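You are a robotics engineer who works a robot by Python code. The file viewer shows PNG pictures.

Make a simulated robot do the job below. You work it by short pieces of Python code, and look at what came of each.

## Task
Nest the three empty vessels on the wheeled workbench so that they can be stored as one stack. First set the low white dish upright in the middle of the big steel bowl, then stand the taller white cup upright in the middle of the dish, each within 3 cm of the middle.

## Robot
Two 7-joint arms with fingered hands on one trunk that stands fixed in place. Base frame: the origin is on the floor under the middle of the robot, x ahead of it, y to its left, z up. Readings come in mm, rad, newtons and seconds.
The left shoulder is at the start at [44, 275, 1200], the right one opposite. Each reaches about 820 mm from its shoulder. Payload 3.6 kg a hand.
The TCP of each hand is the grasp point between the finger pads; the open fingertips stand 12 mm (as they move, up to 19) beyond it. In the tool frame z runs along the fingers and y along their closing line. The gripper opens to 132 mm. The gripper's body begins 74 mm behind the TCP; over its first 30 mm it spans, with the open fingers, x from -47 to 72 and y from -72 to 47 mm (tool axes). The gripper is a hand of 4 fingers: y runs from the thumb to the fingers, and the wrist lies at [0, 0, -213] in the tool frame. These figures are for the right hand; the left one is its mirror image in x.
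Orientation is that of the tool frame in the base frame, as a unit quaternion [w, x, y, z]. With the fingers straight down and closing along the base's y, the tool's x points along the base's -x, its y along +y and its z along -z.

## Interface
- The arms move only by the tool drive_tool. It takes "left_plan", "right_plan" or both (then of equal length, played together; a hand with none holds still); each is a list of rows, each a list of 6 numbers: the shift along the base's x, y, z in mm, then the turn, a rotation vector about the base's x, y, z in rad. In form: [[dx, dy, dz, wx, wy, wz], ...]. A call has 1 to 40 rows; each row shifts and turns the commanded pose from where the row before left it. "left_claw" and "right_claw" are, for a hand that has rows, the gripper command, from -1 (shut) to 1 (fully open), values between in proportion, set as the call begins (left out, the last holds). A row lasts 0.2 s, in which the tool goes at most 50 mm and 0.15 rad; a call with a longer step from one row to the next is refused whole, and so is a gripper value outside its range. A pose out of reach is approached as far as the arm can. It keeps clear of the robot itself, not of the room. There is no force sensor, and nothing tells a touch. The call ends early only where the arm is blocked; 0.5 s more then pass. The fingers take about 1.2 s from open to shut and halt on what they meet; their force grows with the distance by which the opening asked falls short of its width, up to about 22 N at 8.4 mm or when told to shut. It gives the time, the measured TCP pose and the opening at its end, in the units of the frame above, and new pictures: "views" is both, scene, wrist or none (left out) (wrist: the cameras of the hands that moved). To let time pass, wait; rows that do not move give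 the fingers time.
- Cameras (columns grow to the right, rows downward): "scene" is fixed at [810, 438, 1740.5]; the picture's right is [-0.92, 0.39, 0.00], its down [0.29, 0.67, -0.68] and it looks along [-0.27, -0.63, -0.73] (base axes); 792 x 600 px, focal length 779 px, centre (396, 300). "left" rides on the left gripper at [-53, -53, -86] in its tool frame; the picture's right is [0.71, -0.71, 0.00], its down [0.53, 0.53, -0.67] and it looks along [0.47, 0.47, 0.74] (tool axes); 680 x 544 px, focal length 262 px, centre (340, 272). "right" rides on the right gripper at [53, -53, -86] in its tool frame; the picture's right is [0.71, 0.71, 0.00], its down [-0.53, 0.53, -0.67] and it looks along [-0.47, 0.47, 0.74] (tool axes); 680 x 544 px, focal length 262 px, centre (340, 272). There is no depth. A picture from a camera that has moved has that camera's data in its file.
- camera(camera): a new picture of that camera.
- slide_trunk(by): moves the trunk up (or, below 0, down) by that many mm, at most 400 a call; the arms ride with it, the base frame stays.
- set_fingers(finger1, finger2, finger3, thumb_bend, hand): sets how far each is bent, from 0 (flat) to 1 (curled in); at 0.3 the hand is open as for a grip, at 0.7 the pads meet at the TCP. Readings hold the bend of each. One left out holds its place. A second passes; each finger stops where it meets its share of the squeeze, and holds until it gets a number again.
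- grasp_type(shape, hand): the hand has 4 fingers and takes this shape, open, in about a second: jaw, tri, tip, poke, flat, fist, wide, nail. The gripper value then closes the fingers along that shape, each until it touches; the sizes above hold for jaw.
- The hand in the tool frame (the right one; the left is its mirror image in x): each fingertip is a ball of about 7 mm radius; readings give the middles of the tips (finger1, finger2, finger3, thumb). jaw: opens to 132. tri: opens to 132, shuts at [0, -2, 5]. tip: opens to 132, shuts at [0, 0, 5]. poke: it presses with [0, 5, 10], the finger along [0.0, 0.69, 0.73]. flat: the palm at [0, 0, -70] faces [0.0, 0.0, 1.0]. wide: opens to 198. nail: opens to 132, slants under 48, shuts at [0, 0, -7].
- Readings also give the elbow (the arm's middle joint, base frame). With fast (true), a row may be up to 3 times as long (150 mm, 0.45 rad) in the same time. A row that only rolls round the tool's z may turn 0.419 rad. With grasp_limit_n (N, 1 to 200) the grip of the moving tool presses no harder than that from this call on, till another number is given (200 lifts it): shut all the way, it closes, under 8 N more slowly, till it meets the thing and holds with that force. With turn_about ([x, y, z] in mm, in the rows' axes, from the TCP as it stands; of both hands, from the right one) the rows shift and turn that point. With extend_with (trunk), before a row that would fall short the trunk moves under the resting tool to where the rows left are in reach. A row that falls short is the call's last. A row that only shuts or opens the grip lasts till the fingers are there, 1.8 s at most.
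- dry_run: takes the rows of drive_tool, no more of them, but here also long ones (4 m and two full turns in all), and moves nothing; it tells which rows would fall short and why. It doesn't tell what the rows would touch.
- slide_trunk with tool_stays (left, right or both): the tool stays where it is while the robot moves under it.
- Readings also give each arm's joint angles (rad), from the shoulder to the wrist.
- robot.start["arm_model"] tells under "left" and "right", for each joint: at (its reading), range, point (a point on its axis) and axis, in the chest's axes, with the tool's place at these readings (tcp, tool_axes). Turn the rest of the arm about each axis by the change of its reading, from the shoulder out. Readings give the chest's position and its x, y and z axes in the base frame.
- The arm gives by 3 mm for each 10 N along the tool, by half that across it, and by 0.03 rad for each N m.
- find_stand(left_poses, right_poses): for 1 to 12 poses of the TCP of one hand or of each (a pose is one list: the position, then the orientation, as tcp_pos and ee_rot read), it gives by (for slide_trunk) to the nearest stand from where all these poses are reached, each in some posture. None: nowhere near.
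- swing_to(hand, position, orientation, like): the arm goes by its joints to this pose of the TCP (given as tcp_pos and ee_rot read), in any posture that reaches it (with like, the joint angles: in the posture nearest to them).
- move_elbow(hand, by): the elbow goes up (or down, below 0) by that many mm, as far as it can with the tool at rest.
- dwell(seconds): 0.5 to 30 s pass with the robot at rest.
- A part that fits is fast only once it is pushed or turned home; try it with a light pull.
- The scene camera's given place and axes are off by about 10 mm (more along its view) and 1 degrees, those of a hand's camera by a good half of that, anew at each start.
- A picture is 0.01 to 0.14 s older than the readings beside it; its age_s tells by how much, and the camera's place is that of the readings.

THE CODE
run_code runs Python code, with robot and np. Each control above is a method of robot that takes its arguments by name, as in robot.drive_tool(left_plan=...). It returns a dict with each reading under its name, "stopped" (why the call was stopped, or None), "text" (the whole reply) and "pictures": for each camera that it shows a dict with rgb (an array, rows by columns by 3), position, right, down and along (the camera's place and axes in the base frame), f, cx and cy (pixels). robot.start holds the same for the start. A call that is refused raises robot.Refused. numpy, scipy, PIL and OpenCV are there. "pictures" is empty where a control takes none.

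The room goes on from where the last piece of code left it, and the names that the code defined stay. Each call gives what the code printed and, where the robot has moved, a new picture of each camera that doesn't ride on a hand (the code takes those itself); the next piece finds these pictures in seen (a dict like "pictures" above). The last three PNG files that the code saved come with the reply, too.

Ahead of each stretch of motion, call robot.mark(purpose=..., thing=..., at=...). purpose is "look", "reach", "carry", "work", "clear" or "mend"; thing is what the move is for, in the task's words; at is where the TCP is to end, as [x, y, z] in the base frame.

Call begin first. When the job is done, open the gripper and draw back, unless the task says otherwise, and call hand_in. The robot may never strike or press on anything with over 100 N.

Request:
begin()

```text
The code runs in /workdir/runs/start0.
time: 0.0
left_tcp_pos: [415.5, 58.3, 1152.3]
left_ee_rot: [-0.001, -0.001, 1.0, 0.0]
left_grip_width: 132.1
left_shape: jaw
left_bend: [0.3, 0.3, 0.3, 0.3]
left_fingertips: [[-73.4, 0.1, 4.5], [-0.3, 72.4, 5.6], [72.3, 0.1, 6.1], [0.5, -73.3, 4.6]]
left_joint angles: [1.943, 0.696, -1.307, 1.597, -1.138, 1.651, -0.234]
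left_elbow: [323.9, 328.4, 1330.4]
right_tcp_pos: [492.4, -343.8, 1205.2]
right_ee_rot: [0.0, 0.0, 1.0, 0.0]
right_grip_width: 131.9
right_shape: jaw
right_bend: [0.3, 0.3, 0.3, 0.3]
right_fingertips: [[71.8, -0.1, 5.4], [0.5, 72.0, 4.6], [-72.0, 0.3, 3.7], [0.3, -73.1, 5.1]]
right_joint angles: [1.676, 1.155, -1.03, 1.353, -1.361, 2.011, 2.21]
right_elbow: [265.3, -476.2, 1290.5]
trunk travel left (down, up): [-450.0, 226.0]
chest position: [4.2, 0.3, 1172.8]
chest axes: [[0.9998, 0.0, -0.0219], [0.0, 1.0, 0.0], [0.0219, 0.0, 0.9998]]
at 0 s; pictures: scene
```

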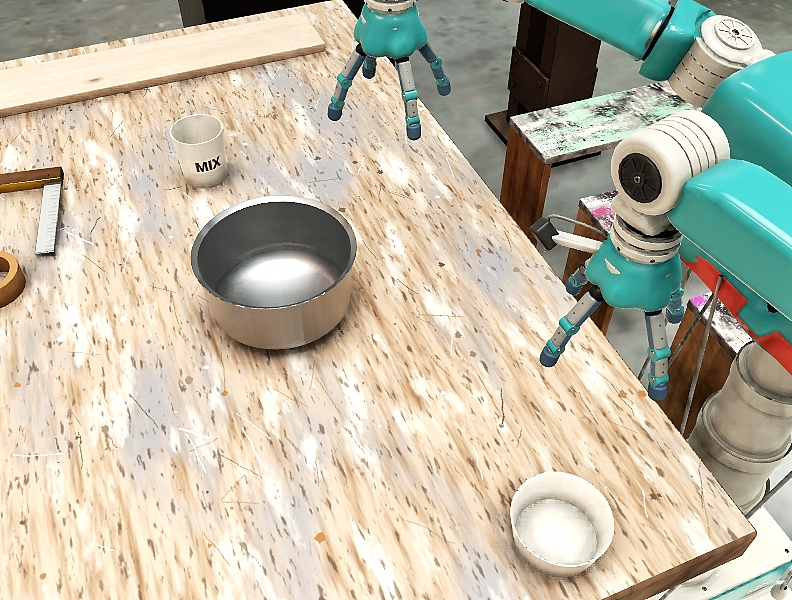

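```python
from PIL import Image
import json
print({k:(v if k not in('pictures','arm_model','text') else '...') for k,v in robot.start.items()})
print(robot.start['arm_model'])
P={}
for c in ['scene','left','right']:
    r=robot.camera(camera=c)
    p=r['pictures'][c]; P[c]=p
    print(c,{k:v for k,v in p.items() if k!='rgb'})
    im=Image.fromarray(p['rgb']); im=im.resize((im.width*2,im.height*2),Image.LANCZOS); im.save(f'{c}0.png')
```

```text
{'stopped': None, 'text': '...', 'time': 0.0, 'left_tcp_pos': [415.5, 58.3, 1152.3], 'left_ee_rot': [-0.001, -0.001, 1.0, 0.0], 'left_grip_width': 132.1, 'left_shape': 'jaw', 'left_bend': [0.3, 0.3, 0.3, 0.3], 'left_fingertips': [[-73.4, 0.1, 4.5], [-0.3, 72.4, 5.6], [72.3, 0.1, 6.1], [0.5, -73.3, 4.6]], 'left_joint angles': [1.943, 0.696, -1.307, 1.597, -1.138, 1.651, -0.234], 'left_elbow': [323.9, 328.4, 1330.4], 'right_tcp_pos': [492.4, -343.8, 1205.2], 'right_ee_rot': [0.0, 0.0, 1.0, 0.0], 'right_grip_width': 131.9, 'right_shape': 'jaw', 'right_bend': [0.3, 0.3, 0.3, 0.3], 'right_fingertips': [[71.8, -0.1, 5.4], [0.5, 72.0, 4.6], [-72.0, 0.3, 3.7], [0.3, -73.1, 5.1]], 'right_joint angles': [1.676, 1.155, -1.03, 1.353, -1.361, 2.011, 2.21], 'right_elbow': [265.3, -476.2, 1290.5], 'trunk travel left (down, up)': [-450.0, 226.0], 'chest position': [4.2, 0.3, 1172.8], 'chest axes': [[0.9998, 0.0, -0.0219], [0.0, 1.0, 0.0], [0.0219, 0.0, 0.9998]], 'pictures': '...', 'arm_model': '...'}
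{'left': {'at': [1.94325, 0.69586, -1.30778, 1.5968, -1.13743, 1.65178, -0.23335], 'range': [[-1.15192, 2.96706], [-0.40143, 2.56563], [-2.56563, 2.56563], [0.03491, 2.51327], [-2.86234, 2.86234], [-2.00713, 2.00713], [-3.00197, 3.00197]], 'point': [[18.8, 214.6, 1.5], [37.5, 274.5, 27.7], [117.9, 299.7, 68.5], [312.9, 330.4, 166.4], [359.3, 248.2, 187.2], [404.3, 58.4, 204.1], [405.5, 58.4, 149.1]], 'axis': [[0.0003, -0.9553, -0.2955], [-0.3648, -0.2752, 0.8895], [-0.859, -0.2692, -0.4355], [0.4456, 0.0259, -0.8949], [-0.2297, 0.9694, -0.0863], [0.9724, 0.2323, 0.0217], [-0.0224, 0.0003, 0.9998]], 'slides': [False, False, False, False, False, False, False], 'tcp': [409.0, 58.3, -8.8], 'tool_axes': [[-0.9998, -0.0012, -0.0224], [-0.0012, 1.0, -0.0003], [0.0224, -0.0003, -0.9998]]}, 'right': {'at': [1.67499, 1.15611, -1.02922, 1.35315, -1.36205, 2.01097, 2.21011], 'range': [[-1.15192, 2.96706], [-0.40143, 2.56563], [-2.56563, 2.56563], [0.03491, 2.51327], [-2.86234, 2.86234], [-2.00713, 2.00713], [-3.00197, 3.00197]], 'point': [[18.8, -214.5, 1.5], [38.8, -276.0, 22.7], [99.8, -341.7, 49.8], [259.3, -474.2, 124.2], [340.1, -448.9, 170.7], [480.4, -343.2, 257.3], [481.6, -343.2, 202.3]], 'axis': [[-0.0003, -0.9553, 0.2955], [0.105, -0.2939, -0.95], [0.6515, -0.7015, 0.289], [-0.4773, -0.0828, 0.8748], [0.7164, 0.5398, 0.442], [-0.5967, 0.8024, -0.0127], [0.0218, 0.0004, -0.9998]], 'slides': [False, False, False, False, False, False, False], 'tcp': [485.1, -343.1, 44.5], 'tool_axes': [[-0.9998, -0.0001, -0.0218], [-0.0001, 1.0, 0.0004], [0.0218, 0.0004, -0.9998]]}}
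scene {'position': array([ 810. ,  438. , 1740.5]), 'right': array([-0.9194,  0.3933,  0.    ]), 'down': array([ 0.2875,  0.6721, -0.6823]), 'along': array([-0.2684, -0.6273, -0.7311]), 'f': 779.4, 'cx': 396.0, 'cy': 300.0, 'age_s': 0.025}
left {'position': array([ 468.5,    6.1, 1240.5]), 'right': array([-0.7057, -0.7085, -0.0017]), 'down': array([-0.5271,  0.5233,  0.6696]), 'along': array([-0.4735,  0.4734, -0.7427]), 'f': 261.9, 'cx': 340.0, 'cy': 272.0, 'age_s': 0.044}
right {'position': array([ 439.6, -397. , 1291.1]), 'right': array([-7.062e-01,  7.080e-01,  1.000e-04]), 'down': array([0.5263, 0.5247, 0.669 ]), 'along': array([ 0.4737,  0.4725, -0.7432]), 'f': 261.9, 'cx': 340.0, 'cy': 272.0, 'age_s': 0.04}
at 0 s; pictures: scene0.png, left0.png, right0.png
```

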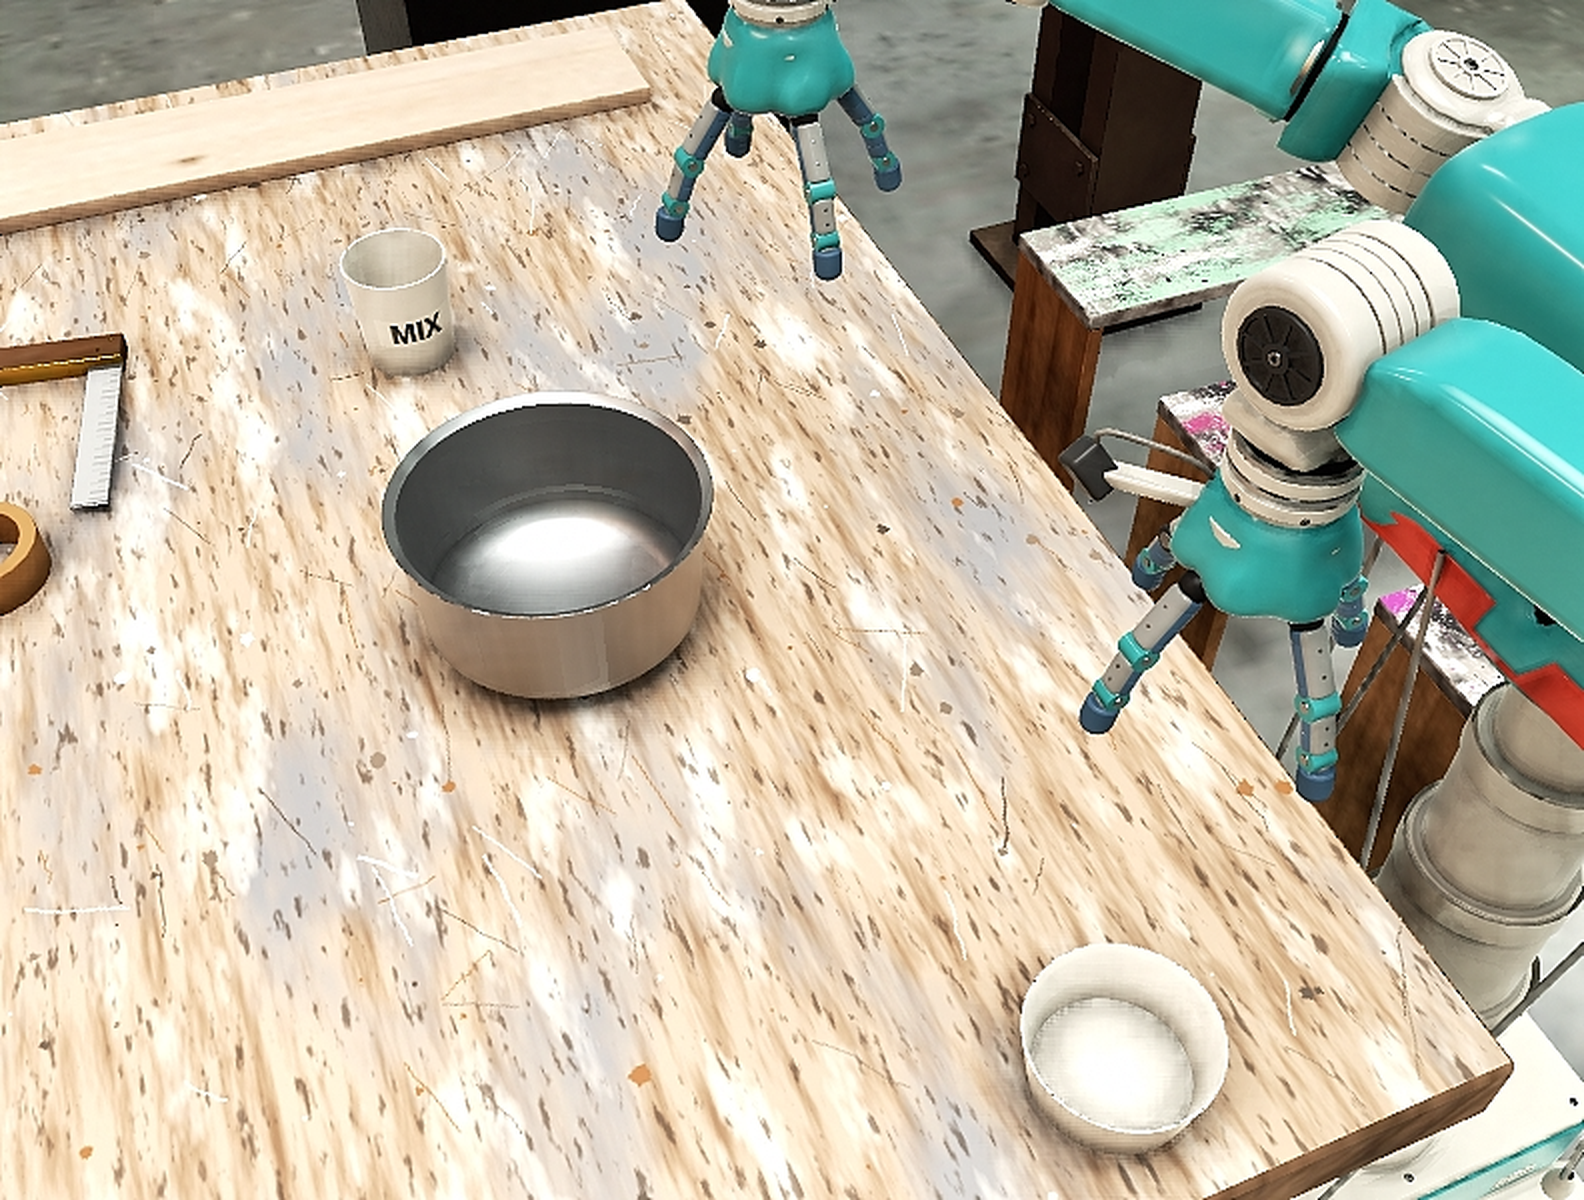

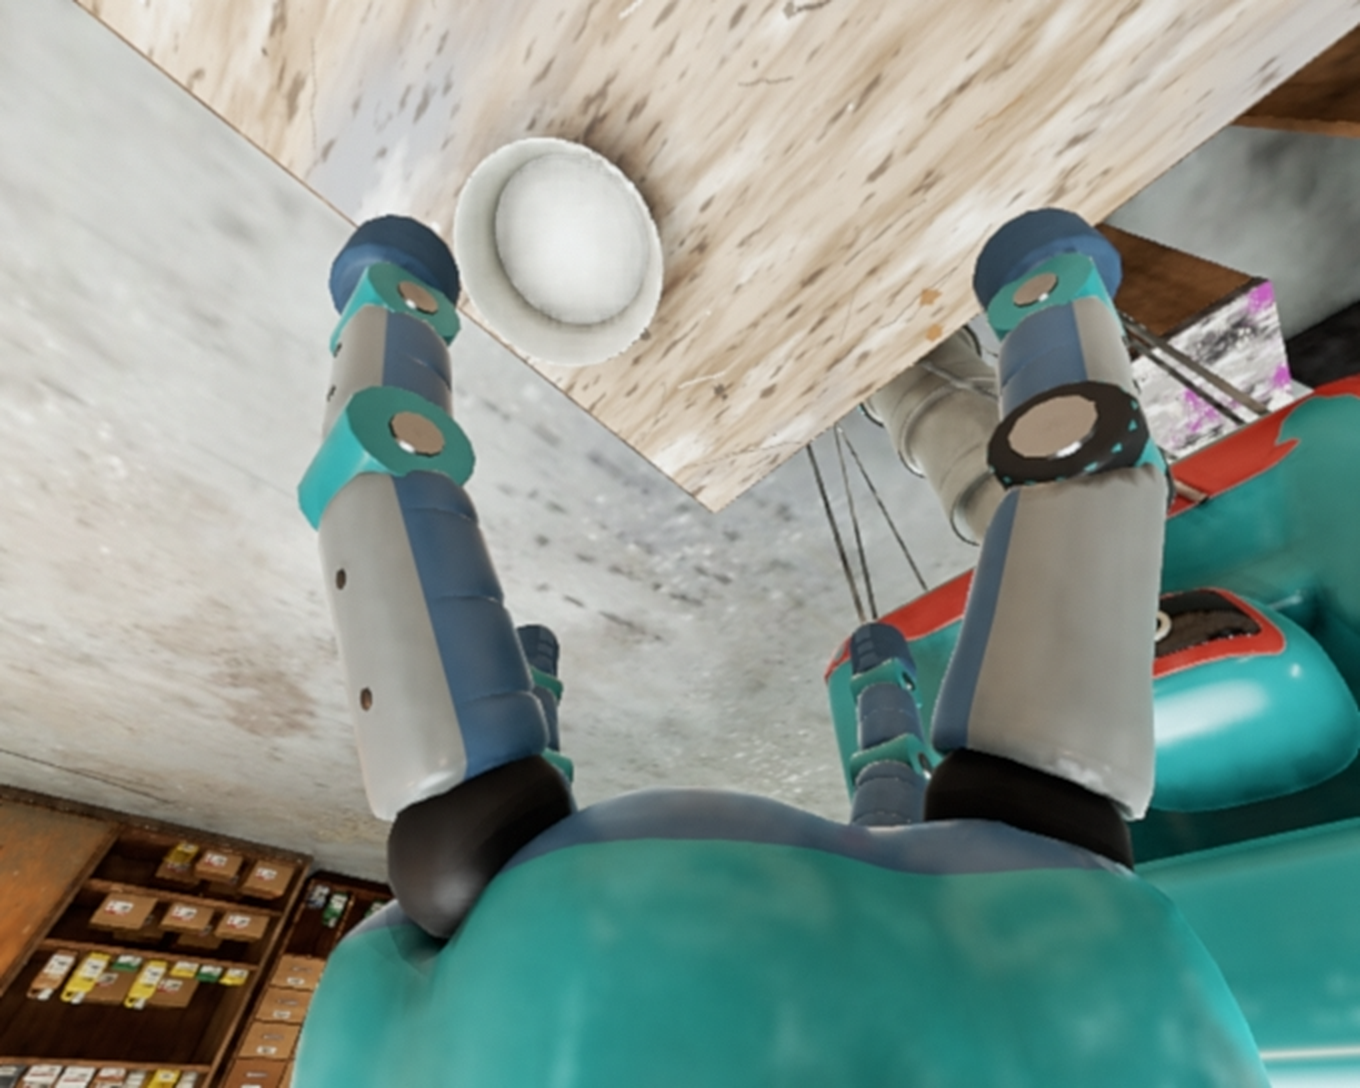

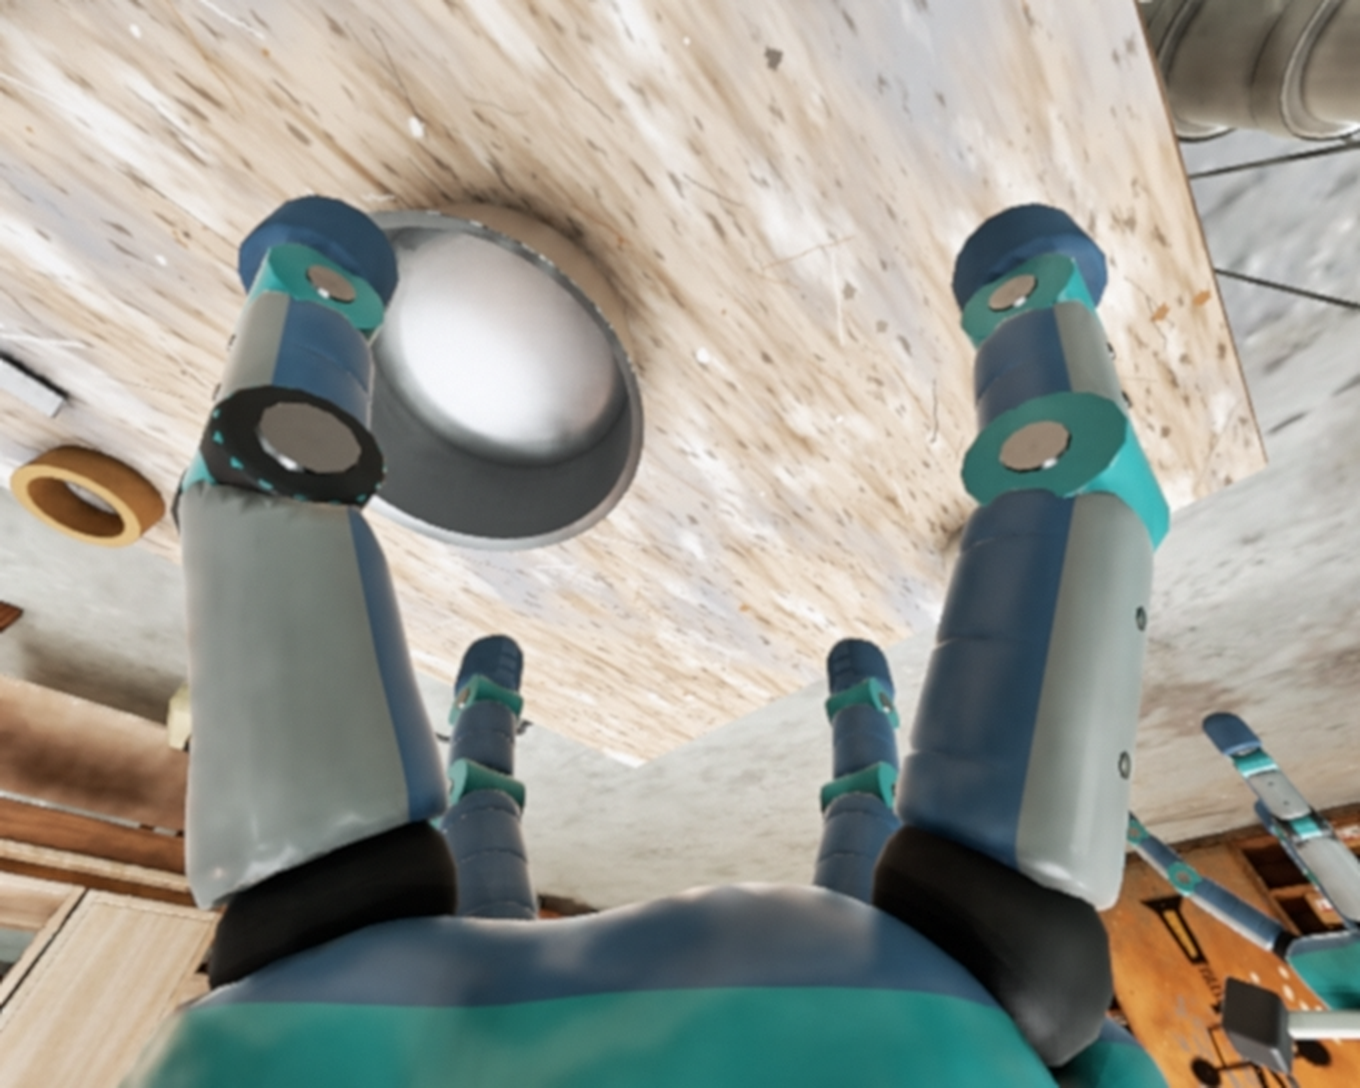

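```python
import cv2
from scipy.optimize import least_squares
from scipy.spatial.transform import Rotation as R
def ray(p,u,v):
    d=p['along']+p['right']*(u-p['cx'])/p['f']+p['down']*(v-p['cy'])/p['f']
    return np.array(p['position'],float),d/np.linalg.norm(d)
def proj(p,X):
    d=np.asarray(X,float)-p['position']
    z=d@p['along']
    return np.stack([p['cx']+p['f']*(d@p['right'])/z,p['cy']+p['f']*(d@p['down'])/z],-1)
def onz(p,u,v,z):
    o,d=ray(p,u,v); return o+d*(z-o[2])/d[2]
def tri(obs):
    A=np.zeros((3,3));b=np.zeros(3)
    for p,u,v in obs:
        o,d=ray(p,u,v);M=np.eye(3)-np.outer(d,d);A+=M;b+=M@o
    X=np.linalg.solve(A,b)
    return X,[np.round(proj(p,X)-[u,v],1) for p,u,v in obs]
S,L,Rr=P['scene'],P['left'],P['right']
print(tri([(S,756.5,533),(L,357.5,256),(Rr,634,232)]))
print(tri([(S,622.5,394.5),(L,465,148),(Rr,580,156)]))
print(tri([(S,642,394),(L,467.5,166),(Rr,601,149)]))
print(tri([(S,376,338),(Rr,351,178)]))
print(tri([(S,320,537),(Rr,373,304)]))
print(tri([(S,442,264),(Rr,386.5,29)]))
# fingertips in scene
for h in ['left','right']:
    q=robot.start[h+'_ee_rot'];Rm=R.from_quat([q[1],q[2],q[3],q[0]]).as_matrix()
    for t in robot.start[h+'_fingertips']:
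        X=np.array(robot.start[h+'_tcp_pos'])+Rm@np.array(t)
        print(h,X.round(),proj(S,X).round(1))
def crop(p,box,s,name):
    im=Image.fromarray(p['rgb']).crop(box); im=im.resize((im.width*s,im.height*s),Image.BICUBIC); im.save(name)
crop(S,(150,95,250,205),9,'a.png');crop(S,(180,180,370,360),6,'b.png');crop(S,(495,455,630,590),7,'c.png')
```

```text
(array([234.3819132 , 203.81680107, 859.17697055]), [array([-0.3, -3.5]), array([-3.7,  0.7]), array([ 0.2, -2.2])])
(array([269.85331078, -30.71722075, 862.00046944]), [array([-1.4, -1.5]), array([-2.8,  1. ]), array([ 1.3, -1.2])])
(array([244.87762272, -20.88786442, 862.82282759]), [array([-1.6, -1.8]), array([-3. ,  1.5]), array([ 0.9, -1.3])])
(array([ 547.76214702, -258.59750559,  862.1226752 ]), [array([-2.3, -0.2]), array([ 2. , -0.7])])
(array([726.65525933,   6.66488907, 865.20172561]), [array([-1.7, -0.3]), array([ 0.8, -0.3])])
(array([ 391.91913641, -360.55229912,  861.93502964]), [array([-2.3,  0.3]), array([ 3.1, -1.8])])
left [ 489.   59. 1148.] [546.2 358.8]
left [ 416.  131. 1147.] [653.1 390.7]
left [ 343.   58. 1146.] [669.3 315.6]
left [ 415.  -15. 1148.] [571.  287.2]
right [ 421. -344. 1200.] [435.7  88.6]
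right [ 492. -272. 1201.] [407.2 131.4]
right [ 564. -344. 1202.] [329.1 112.9]
right [ 492. -417. 1200.] [362.3  72.1]
at 0 s; pictures: a.png, b.png, c.png
```

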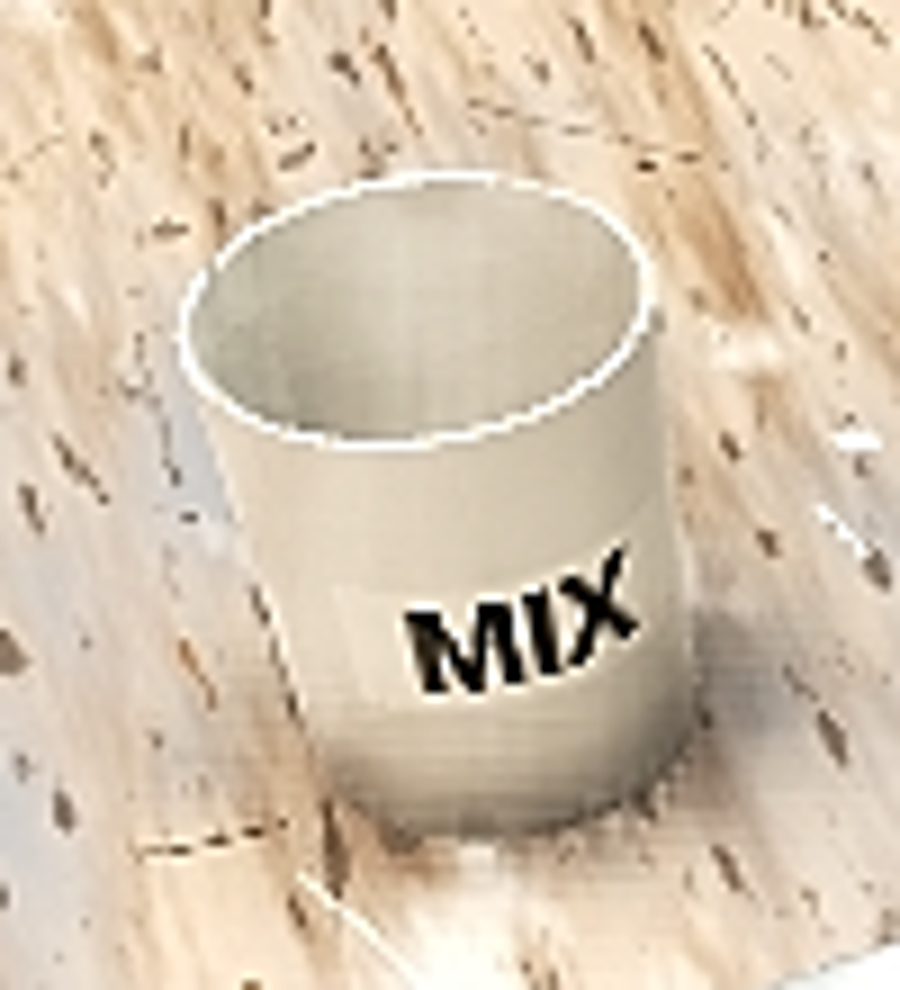

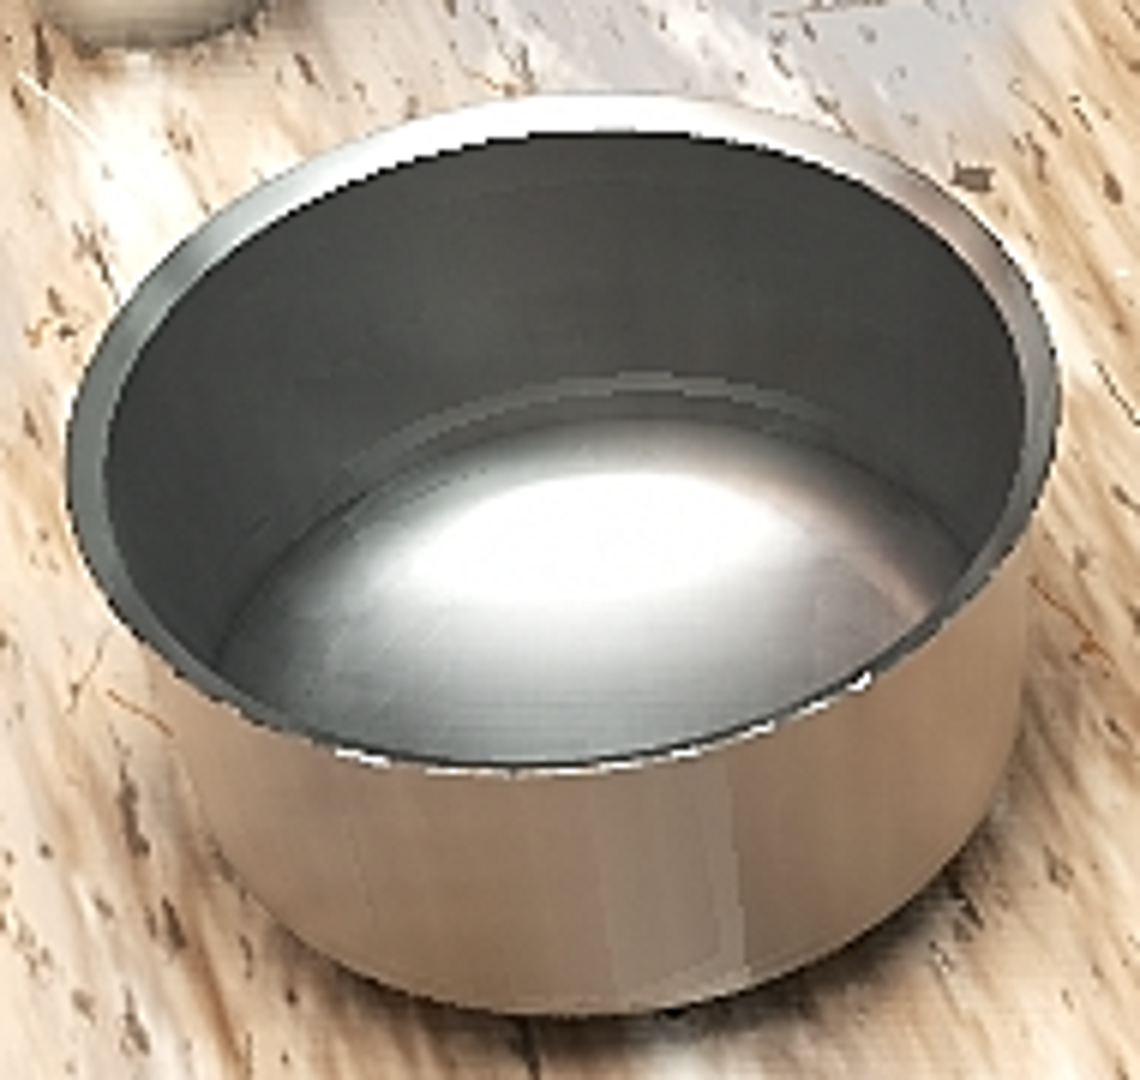

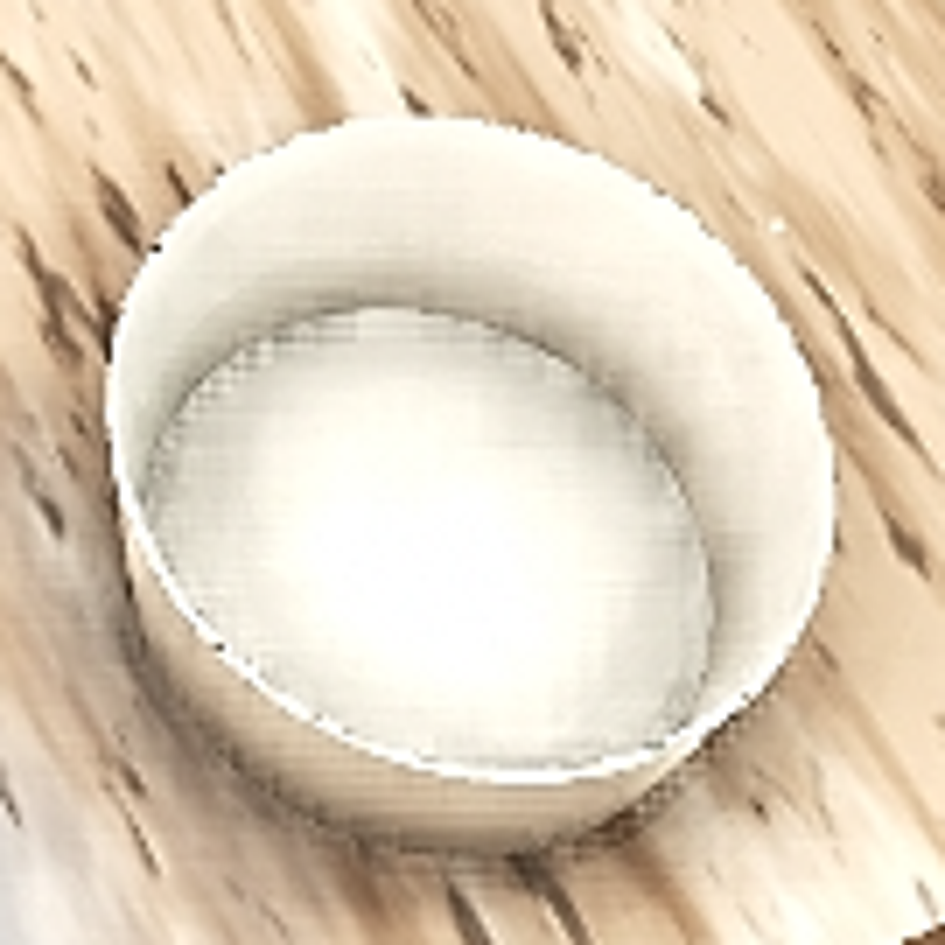

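```python
def rect(p,z,x0,x1,y0,y1,res=1.0):
    xs=np.arange(x1,x0,-res);ys=np.arange(y1,y0,-res)
    X,Y=np.meshgrid(xs,ys,indexing='ij')
    W=np.stack([X,Y,np.full_like(X,z)],-1)
    uv=proj(p,W).astype(np.float32)-0.5
    zz=(W-p['position'])@p['along']
    im=cv2.remap(p['rgb'],uv[...,0],uv[...,1],cv2.INTER_CUBIC)
    im[zz<=0]=0
    return im,W
ims=[rect(p,862,200,900,-600,300)[0] for p in (S,L,Rr)]
Image.fromarray(np.vstack([ims[0],ims[2]])).save('a.png');Image.fromarray(ims[1]).save('b.png')
a=Image.fromarray(S['rgb']).crop((315,40,465,150)).resize((900,660),Image.BICUBIC)
b=Image.fromarray(S['rgb']).crop((530,260,695,410)).resize((990,900),Image.BICUBIC)
c=Image.new('RGB',(990,1560));c.paste(a,(0,0));c.paste(b,(0,660));c.save('c.png')
```

```text
at 0 s; pictures: a.png, b.png, c.png
```

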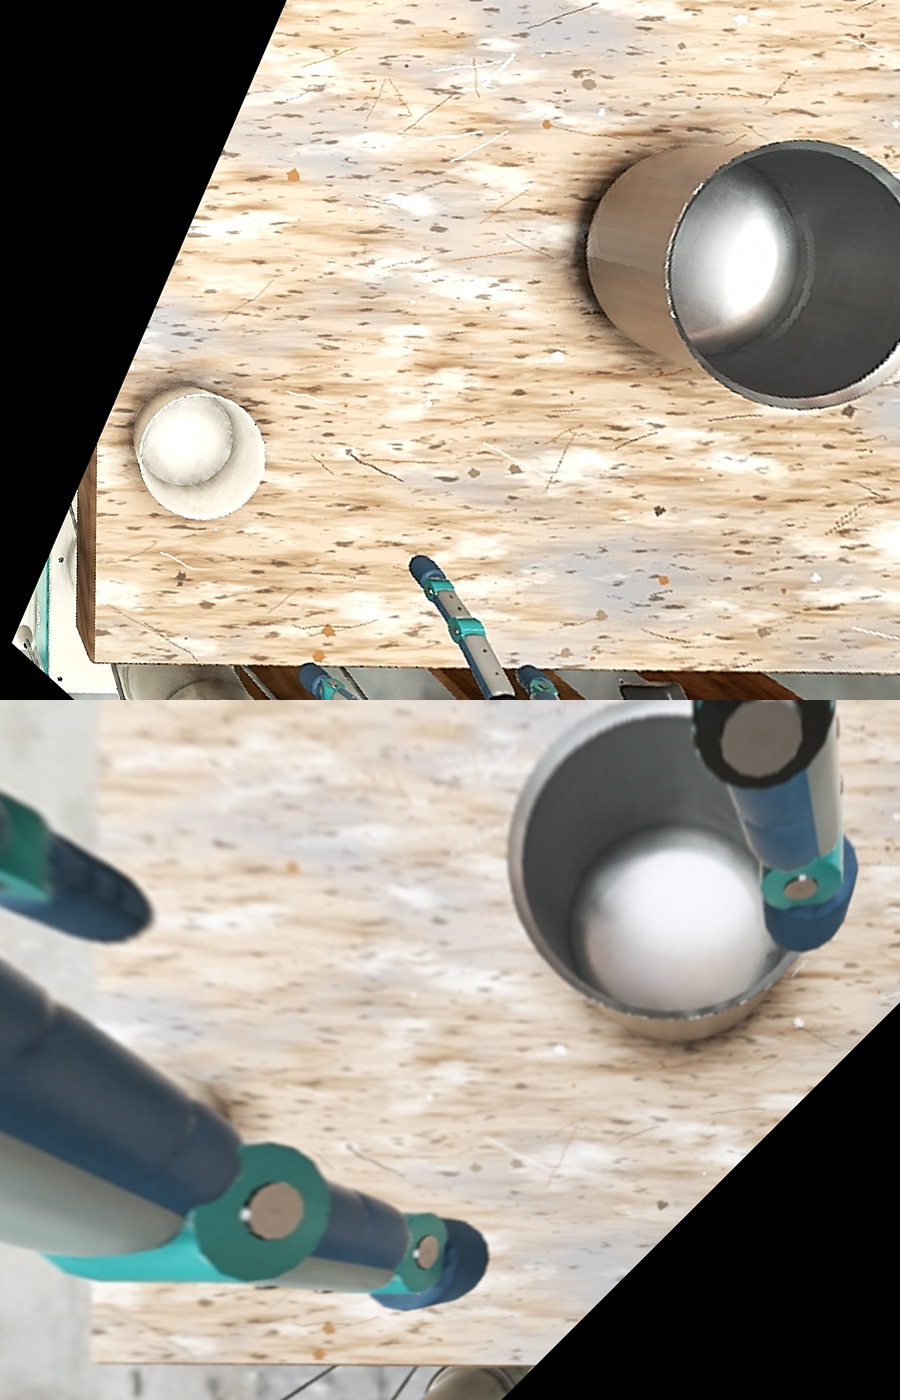

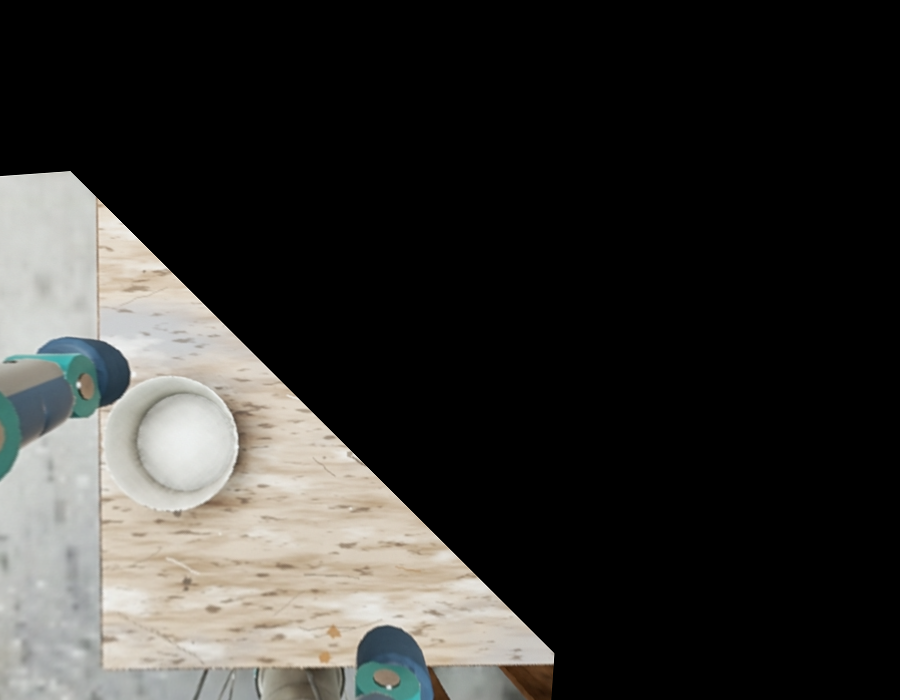

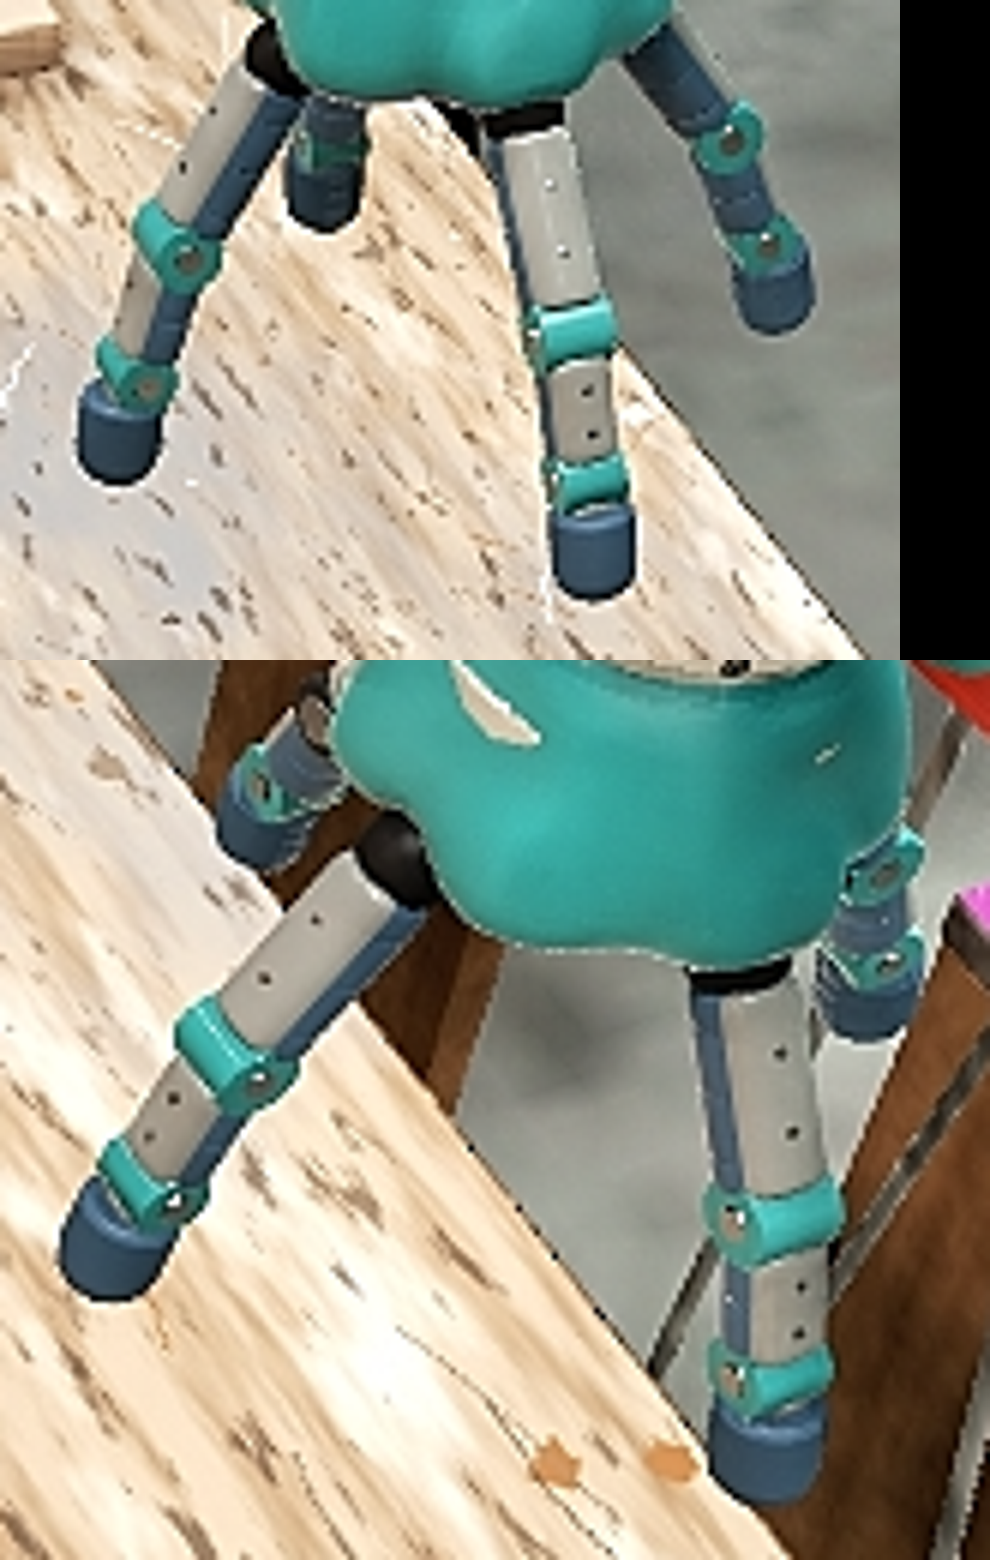

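```python
from scipy import ndimage as ndi
def hp(im):
    g=cv2.cvtColor(im,cv2.COLOR_RGB2GRAY).astype(np.float32)
    return cv2.GaussianBlur(g,(0,0),1.8)-cv2.GaussianBlur(g,(0,0),8)
def match(pa,pb,z,box=(230,950,-700,205),w=22,s=16,step=25,thr=0.72):
    A,W=rect(pa,z,*box);B,_=rect(pb,z,*box)
    va=A.sum(-1)>0;vb=B.sum(-1)>0
    a,b=hp(A),hp(B);out=[]
    for i in range(w+s,A.shape[0]-w-s,step):
        for j in range(w+s,A.shape[1]-w-s,step):
            if not(va[i-w:i+w,j-w:j+w].all() and vb[i-w-s:i+w+s,j-w-s:j+w+s].all()):continue
            pa_=A[i-w:i+w,j-w:j+w].astype(int);pb_=B[i-w:i+w,j-w:j+w].astype(int)
            if (pa_.mean(-1)<70).mean()>0.01 or (pb_.mean(-1)<70).mean()>0.01: continue
            if (pa_[...,0]-pa_[...,2]).mean()<8 or (pb_[...,0]-pb_[...,2]).mean()<5: continue
            m=cv2.matchTemplate(b[i-w-s:i+w+s+1,j-w-s:j+w+s+1],a[i-w:i+w+1,j-w:j+w+1],cv2.TM_CCOEFF_NORMED)
            k,l=np.unravel_index(m.argmax(),m.shape)
            if m.max()<thr or k in(0,2*s) or l in(0,2*s):continue
            dk=0.5*(m[k-1,l]-m[k+1,l])/(m[k-1,l]-2*m[k,l]+m[k+1,l]);dl=0.5*(m[k,l-1]-m[k,l+1])/(m[k,l-1]-2*m[k,l]+m[k,l+1])
            Xa=W[i,j];Xb=Xa-np.array([k+dk-s,l+dl-s,0])
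            out.append((proj(pa,Xa),proj(pb,Xb)))
    return out
def adj(p,x):
    # x: shift and turn in the camera's own axes
    M=np.stack([p['right'],p['down'],p['along']],1)
    M2=M@R.from_rotvec(x[3:6]).as_matrix()
    q=dict(p);q['position']=p['position']+M@x[:3];q['right'],q['down'],q['along']=M2.T
    return q
def onzv(p,uv,z):
    uv=np.atleast_2d(uv)
    d=p['along']+np.outer((uv[:,0]-p['cx'])/p['f'],p['right'])+np.outer((uv[:,1]-p['cy'])/p['f'],p['down'])
    return p['position']+d*((z-p['position'][2])/d[:,2])[:,None]
pairs=[('scene',S,'left',L,match(S,L,862)),('scene',S,'right',Rr,match(S,Rr,862))]
print([len(p[4]) for p in pairs])
def tips(r,h):
    q=r[h+'_ee_rot'];Rm=R.from_quat([q[1],q[2],q[3],q[0]]).as_matrix()
    return np.array(r[h+'_tcp_pos'])+np.array(r[h+'_fingertips'])@Rm.T
TX=np.vstack([tips(robot.start,'left'),tips(robot.start,'right')])
TU=np.array([(548.8,359.2),(657.8,393),(674.7,316.7),(573.7,288.3),(444,89.5),(414,134.2),(334.7,115),(368.8,72.8)])
idx={'scene':0,'left':6,'right':12}
def res(x):
    r=[]
    z=x[18]
    for na,pa,nb,pb,m in pairs:
        ua=np.array([a for a,b in m]);ub=np.array([b for a,b in m])
        d=onzv(adj(pa,x[idx[na]:idx[na]+6]),ua,z)-onzv(adj(pb,x[idx[nb]:idx[nb]+6]),ub,z)
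        r.append(d[:,:2].ravel()/1.0)
    r.append((proj(adj(S,x[:6]),TX)-TU).ravel()/1.0)
    r.append(x[:6]/np.array([6,6,10,.012,.012,.012]))
    r.append(x[6:12]/np.array([3.5,3.5,5,.007,.007,.007]));r.append(x[12:18]/np.array([3.5,3.5,5,.007,.007,.007]))
    return np.concatenate(r)
x0=np.zeros(19);x0[18]=862
sol=least_squares(res,x0,loss='soft_l1',x_scale=np.array([1,1,1,.002,.002,.002]*3+[1]))
X=sol.x;print(X.round(4));r=res(X);print(np.median(abs(r)),r[-34:].round(1))
print(np.sqrt(np.diag(np.linalg.inv(sol.jac.T@sol.jac))).round(4))
for h,p in(('left',L),('right',Rr)):
    print(h,proj(adj(p,X[idx[h]:idx[h]+6]),tips(robot.start,h)).round(1),proj(p,tips(robot.start,h)).round(1))
crop(L,(215,55,345,195),7,'a.png');crop(Rr,(165,85,335,290),5,'b.png')
```

```text
[49, 290]
[-5.456200e+00 -2.715500e+00 -5.451600e+00 -3.100000e-03 -5.000000e-04
 -8.500000e-03 -3.165800e+00 -1.376300e+00 -7.034700e+00 -2.300000e-03
 -1.120000e-02  1.120000e-02  1.447500e+00 -1.713400e+00  1.578600e+00
  1.900000e-03  8.000000e-04 -6.600000e-03  8.597526e+02]
0.10583242612767663 [ 1.8  0.8 -1.2 -0.4 -1.6  1.3  1.8  0.6 -2.   0.2 -0.5 -1.9  1.2 -1.9
  0.2 -0.3 -0.9 -0.5 -0.5 -0.3 -0.  -0.7 -0.9 -0.4 -1.4 -0.3 -1.6  1.6
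  0.4 -0.5  0.3  0.3  0.1 -0.9]
[2.4783e+00 8.9120e-01 2.5398e+00 7.0000e-04 2.2000e-03 2.3000e-03
 3.3001e+00 2.3425e+00 1.8270e+00 4.9000e-03 6.6000e-03 4.5000e-03
 1.4705e+00 3.4126e+00 1.2964e+00 6.0000e-04 2.1000e-03 2.3000e-03
 3.3048e+00]
left [[203.7 146.9]
 [266.1 323.6]
 [433.  322.1]
 [503.4 143.2]] [[180.  130.4]
 [253.4 323.6]
 [427.8 323.5]
 [504.1 131.9]]
right [[498.  141.7]
 [427.4 333.3]
 [248.7 334.2]
 [171.7 136.6]] [[499.1 137.2]
 [429.6 328.6]
 [252.8 330.6]
 [178.7 134.3]]
at 0 s; pictures: a.png, b.png
```

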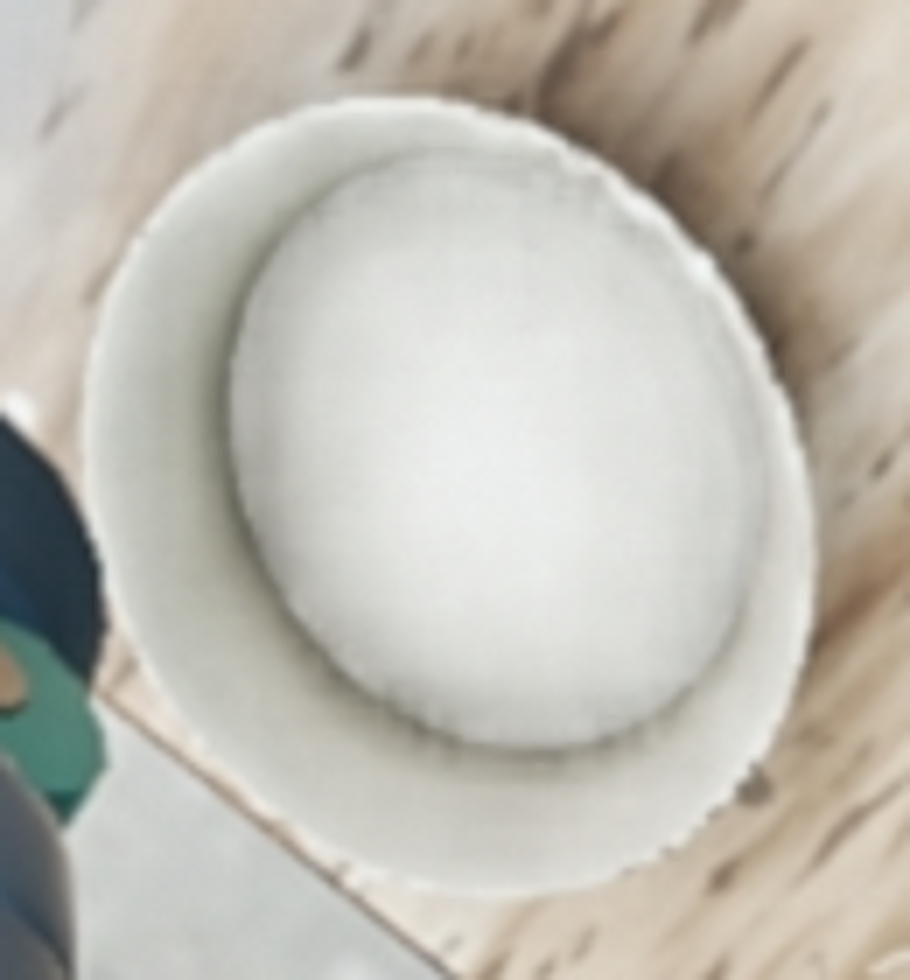

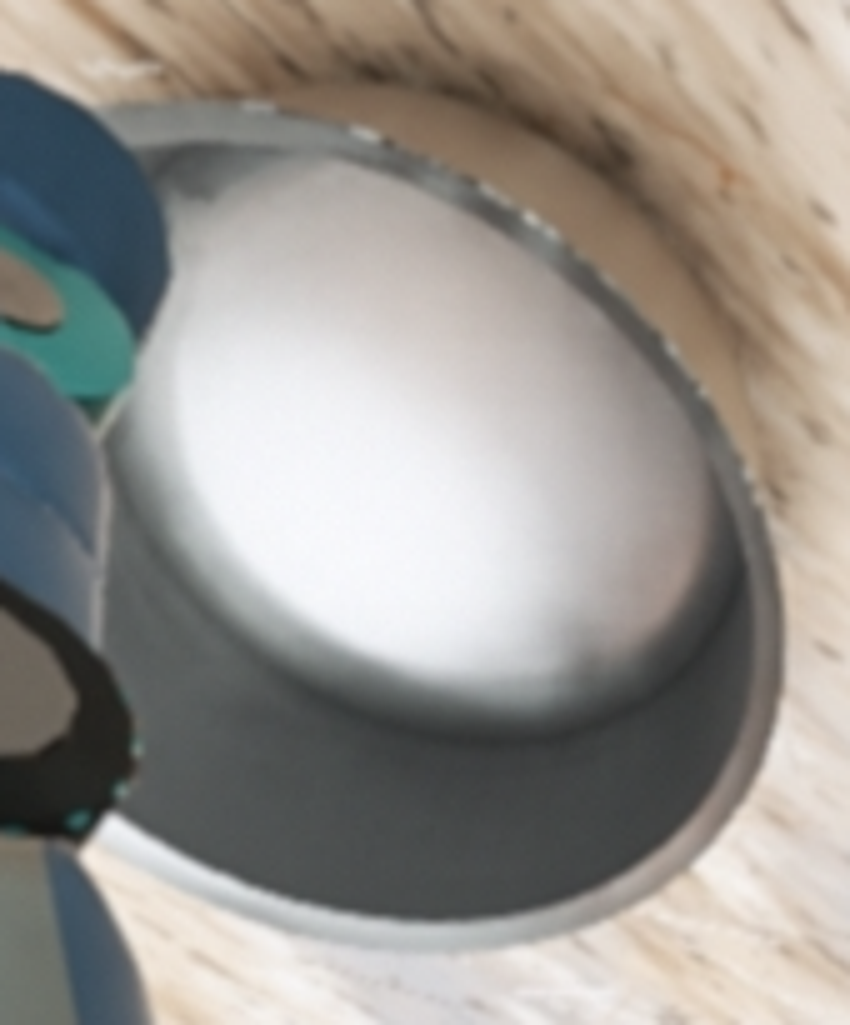

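```python
Sa,La,Ra=adj(S,X[:6]),adj(L,X[6:12]),adj(Rr,X[12:18]);ZT=X[18]
def pts(l,s,o): return np.array(l,float)/s+np.array(o)
def fitc(obs,z=None,x0=None):
    def f(x):
        zz=x[3] if z is None else z
        return np.concatenate([np.linalg.norm(onzv(p,uv,zz)[:,:2]-x[:2],axis=1)-x[2] for p,uv in obs])
    if x0 is None:
        zz=z or 920;q=onzv(obs[0][0],obs[0][1],zz);x0=[*q[:,:2].mean(0),50]+([zz] if z is None else [])
    s=least_squares(f,x0);return s.x.round(1),np.std(s.fun).round(2)
dS=pts([(420,117),(300,135),(200,195),(125,300),(106,410),(125,520),(200,640),(320,728),(430,772),(530,785),(650,765),(760,690),(815,600),(835,490),(810,380),(740,260),(640,178),(530,130)],7,(495,455))
dL=pts([(400,96),(280,122),(180,190),(108,300),(84,440),(100,570),(170,720),(280,825),(400,882),(510,897),(650,865),(760,765),(808,650),(818,550),(790,400),(710,260),(600,165),(500,112)],7,(215,55))
print('dish rim',fitc([(Sa,dS),(La,dL)]))
bS_=pts([(390,305),(290,322),(200,385),(150,470),(500,328),(600,385),(670,475),(712,590),(705,680)],7,(495,455))
bL_=pts([(460,152),(350,180),(265,260),(230,390),(245,510),(310,640),(420,725),(530,750),(650,725),(735,630),(765,490)],7,(215,55))
print('dish floor',fitc([(Sa,bS_),(La,bL_)]))
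print('dish outer base',fitc([(Sa,pts([(140,640),(200,745),(300,818),(400,848),(480,853),(570,838),(640,795)],7,(495,455)))],z=ZT+2))
wS=pts([(600,92),(450,110),(300,170),(180,250),(100,350),(66,470),(90,575),(170,670),(300,740),(420,768),(520,774),(700,755),(860,690),(980,590),(1045,480),(1062,390),(1035,290),(960,200),(850,135),(720,98)],6,(180,180))
wR=pts([(120,107),(240,100),(360,125),(480,178),(570,245),(670,345),(745,470),(780,580),(785,660),(760,770),(690,870),(580,930),(440,953),(300,938),(190,895),(100,845)],5,(165,85))
print('bowl rim',fitc([(Sa,wS),(Ra,wR)]))
wSi=pts([(620,130),(450,150),(300,212),(180,300),(120,390),(105,470),(130,570),(760,143),(880,190),(980,280),(1025,390),(1010,500)],6,(180,180))
wRi=pts([(110,815),(250,887),(430,920),(580,900),(690,820),(750,690),(752,600),(200,143),(300,150)],5,(165,85))
print('bowl inner rim',fitc([(Sa,wSi),(Ra,wRi)]))
wSb=pts([(200,830),(260,915),(350,975),(460,1008),(570,1018),(700,1005),(830,955),(930,875),(995,780)],6,(180,180))
wRb=pts([(290,92),(370,82),(470,102),(570,155),(660,235),(725,330)],5,(165,85))
print('bowl base',fitc([(Sa,wSb),(Ra,wRb)]))
wSf=pts([(215,655),(270,580),(370,500),(500,440),(650,418),(800,437),(900,485),(965,545)],6,(180,180))
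wRf=pts([(115,470),(180,580),(290,675),(400,725),(510,742),(620,720),(700,650),(745,570)],5,(165,85))
print('bowl floor',fitc([(Sa,wSf),(Ra,wRf)]))
cS=pts([(450,171),(340,186),(250,228),(195,285),(179,340),(200,395),(270,435),(380,450),(490,435),(580,395),(640,340),(656,285),(635,230),(560,185)],9,(150,95))
cSb=pts([(330,780),(380,822),(470,838),(560,828),(640,790),(690,730)],9,(150,95))
print('cup base',fitc([(Sa,cSb)],z=ZT+2))
for z in (940,945,950,955,960,965,970):print(z,fitc([(Sa,cS)],z=z))
```

```text
dish rim (array([465.6, 115.4,  60.3, 908.7]), np.float64(0.39))
dish floor (array([465.5, 115.5,  49.5, 861.1]), np.float64(0.41))
dish outer base (array([466.8, 115. ,  51.8]), np.float64(0.46))
bowl rim (array([ 657.5, -376.1,  117.5,  979.3]), np.float64(0.73))
bowl inner rim (array([ 657.5, -376.4,  108.9,  974.4]), np.float64(0.75))
bowl base (array([ 659. , -377.1,  105.3,  878.7]), np.float64(0.66))
bowl floor (array([ 657. , -375.9,  102.6,  879.2]), np.float64(1.03))
cup base (array([ 691.9, -733.7,   37.4]), np.float64(0.21))
940 (array([ 688.3, -764.8,   46.7]), np.float64(0.47))
945 (array([ 689.1, -757.4,   46.4]), np.float64(0.47))
950 (array([ 689.9, -749.9,   46.1]), np.float64(0.46))
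955 (array([ 690.7, -742.5,   45.8]), np.float64(0.46))
960 (array([ 691.5, -735. ,   45.5]), np.float64(0.46))
965 (array([ 692.3, -727.6,   45.2]), np.float64(0.45))
970 (array([ 693.1, -720.1,   44.9]), np.float64(0.45))
at 0 s; pictures: none, as the robot has not moved
```

```python
def quat(Rm):
    q=R.from_matrix(Rm).as_quat();return [float(q[3]),float(q[0]),float(q[1]),float(q[2])]
def mat(q): return R.from_quat([q[1],q[2],q[3],q[0]]).as_matrix()
R0=mat([0,0,1,0])
def ori(yaw=0,tilt=0,az=0):
    # tilt: the fingers lean toward azimuth az
    a=np.radians(az)
    return R.from_rotvec(np.radians(tilt)*np.array([np.sin(a),-np.cos(a),0])).as_matrix()@R.from_euler('z',yaw,degrees=True).as_matrix()@R0
print(ori(0,30,0)[:,2])
def fs(poses,h='right'):
    try:
        r=robot.find_stand(**{h+'_poses':[list(map(float,p))+quat(o) for p,o in poses]})
        return r['text']
    except robot.Refused as e: return str(e)
D=np.array([465.5,115.4]);B=np.array([657.5,-376.2]);C=np.array([691.7,-733.7])
print('dish',fs([([*D,890],ori())]))
print('bowl',fs([([*B,895],ori())]))
print('bowl hi',fs([([*B,1040],ori())]))
for t in (0,15,30,45,60,75,90):
    print('cup',t,fs([([*C,930],ori(0,t,-35))]))
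```

```text
[ 0.5        0.        -0.8660254]
dish by: None
bowl by: None
bowl hi by: None
cup 0 by: None
cup 15 by: None
cup 30 by: None
cup 45 by: None
cup 60 by: None
cup 75 by: -300.0
cup 90 by: -300.0
at 0 s; pictures: scene
```

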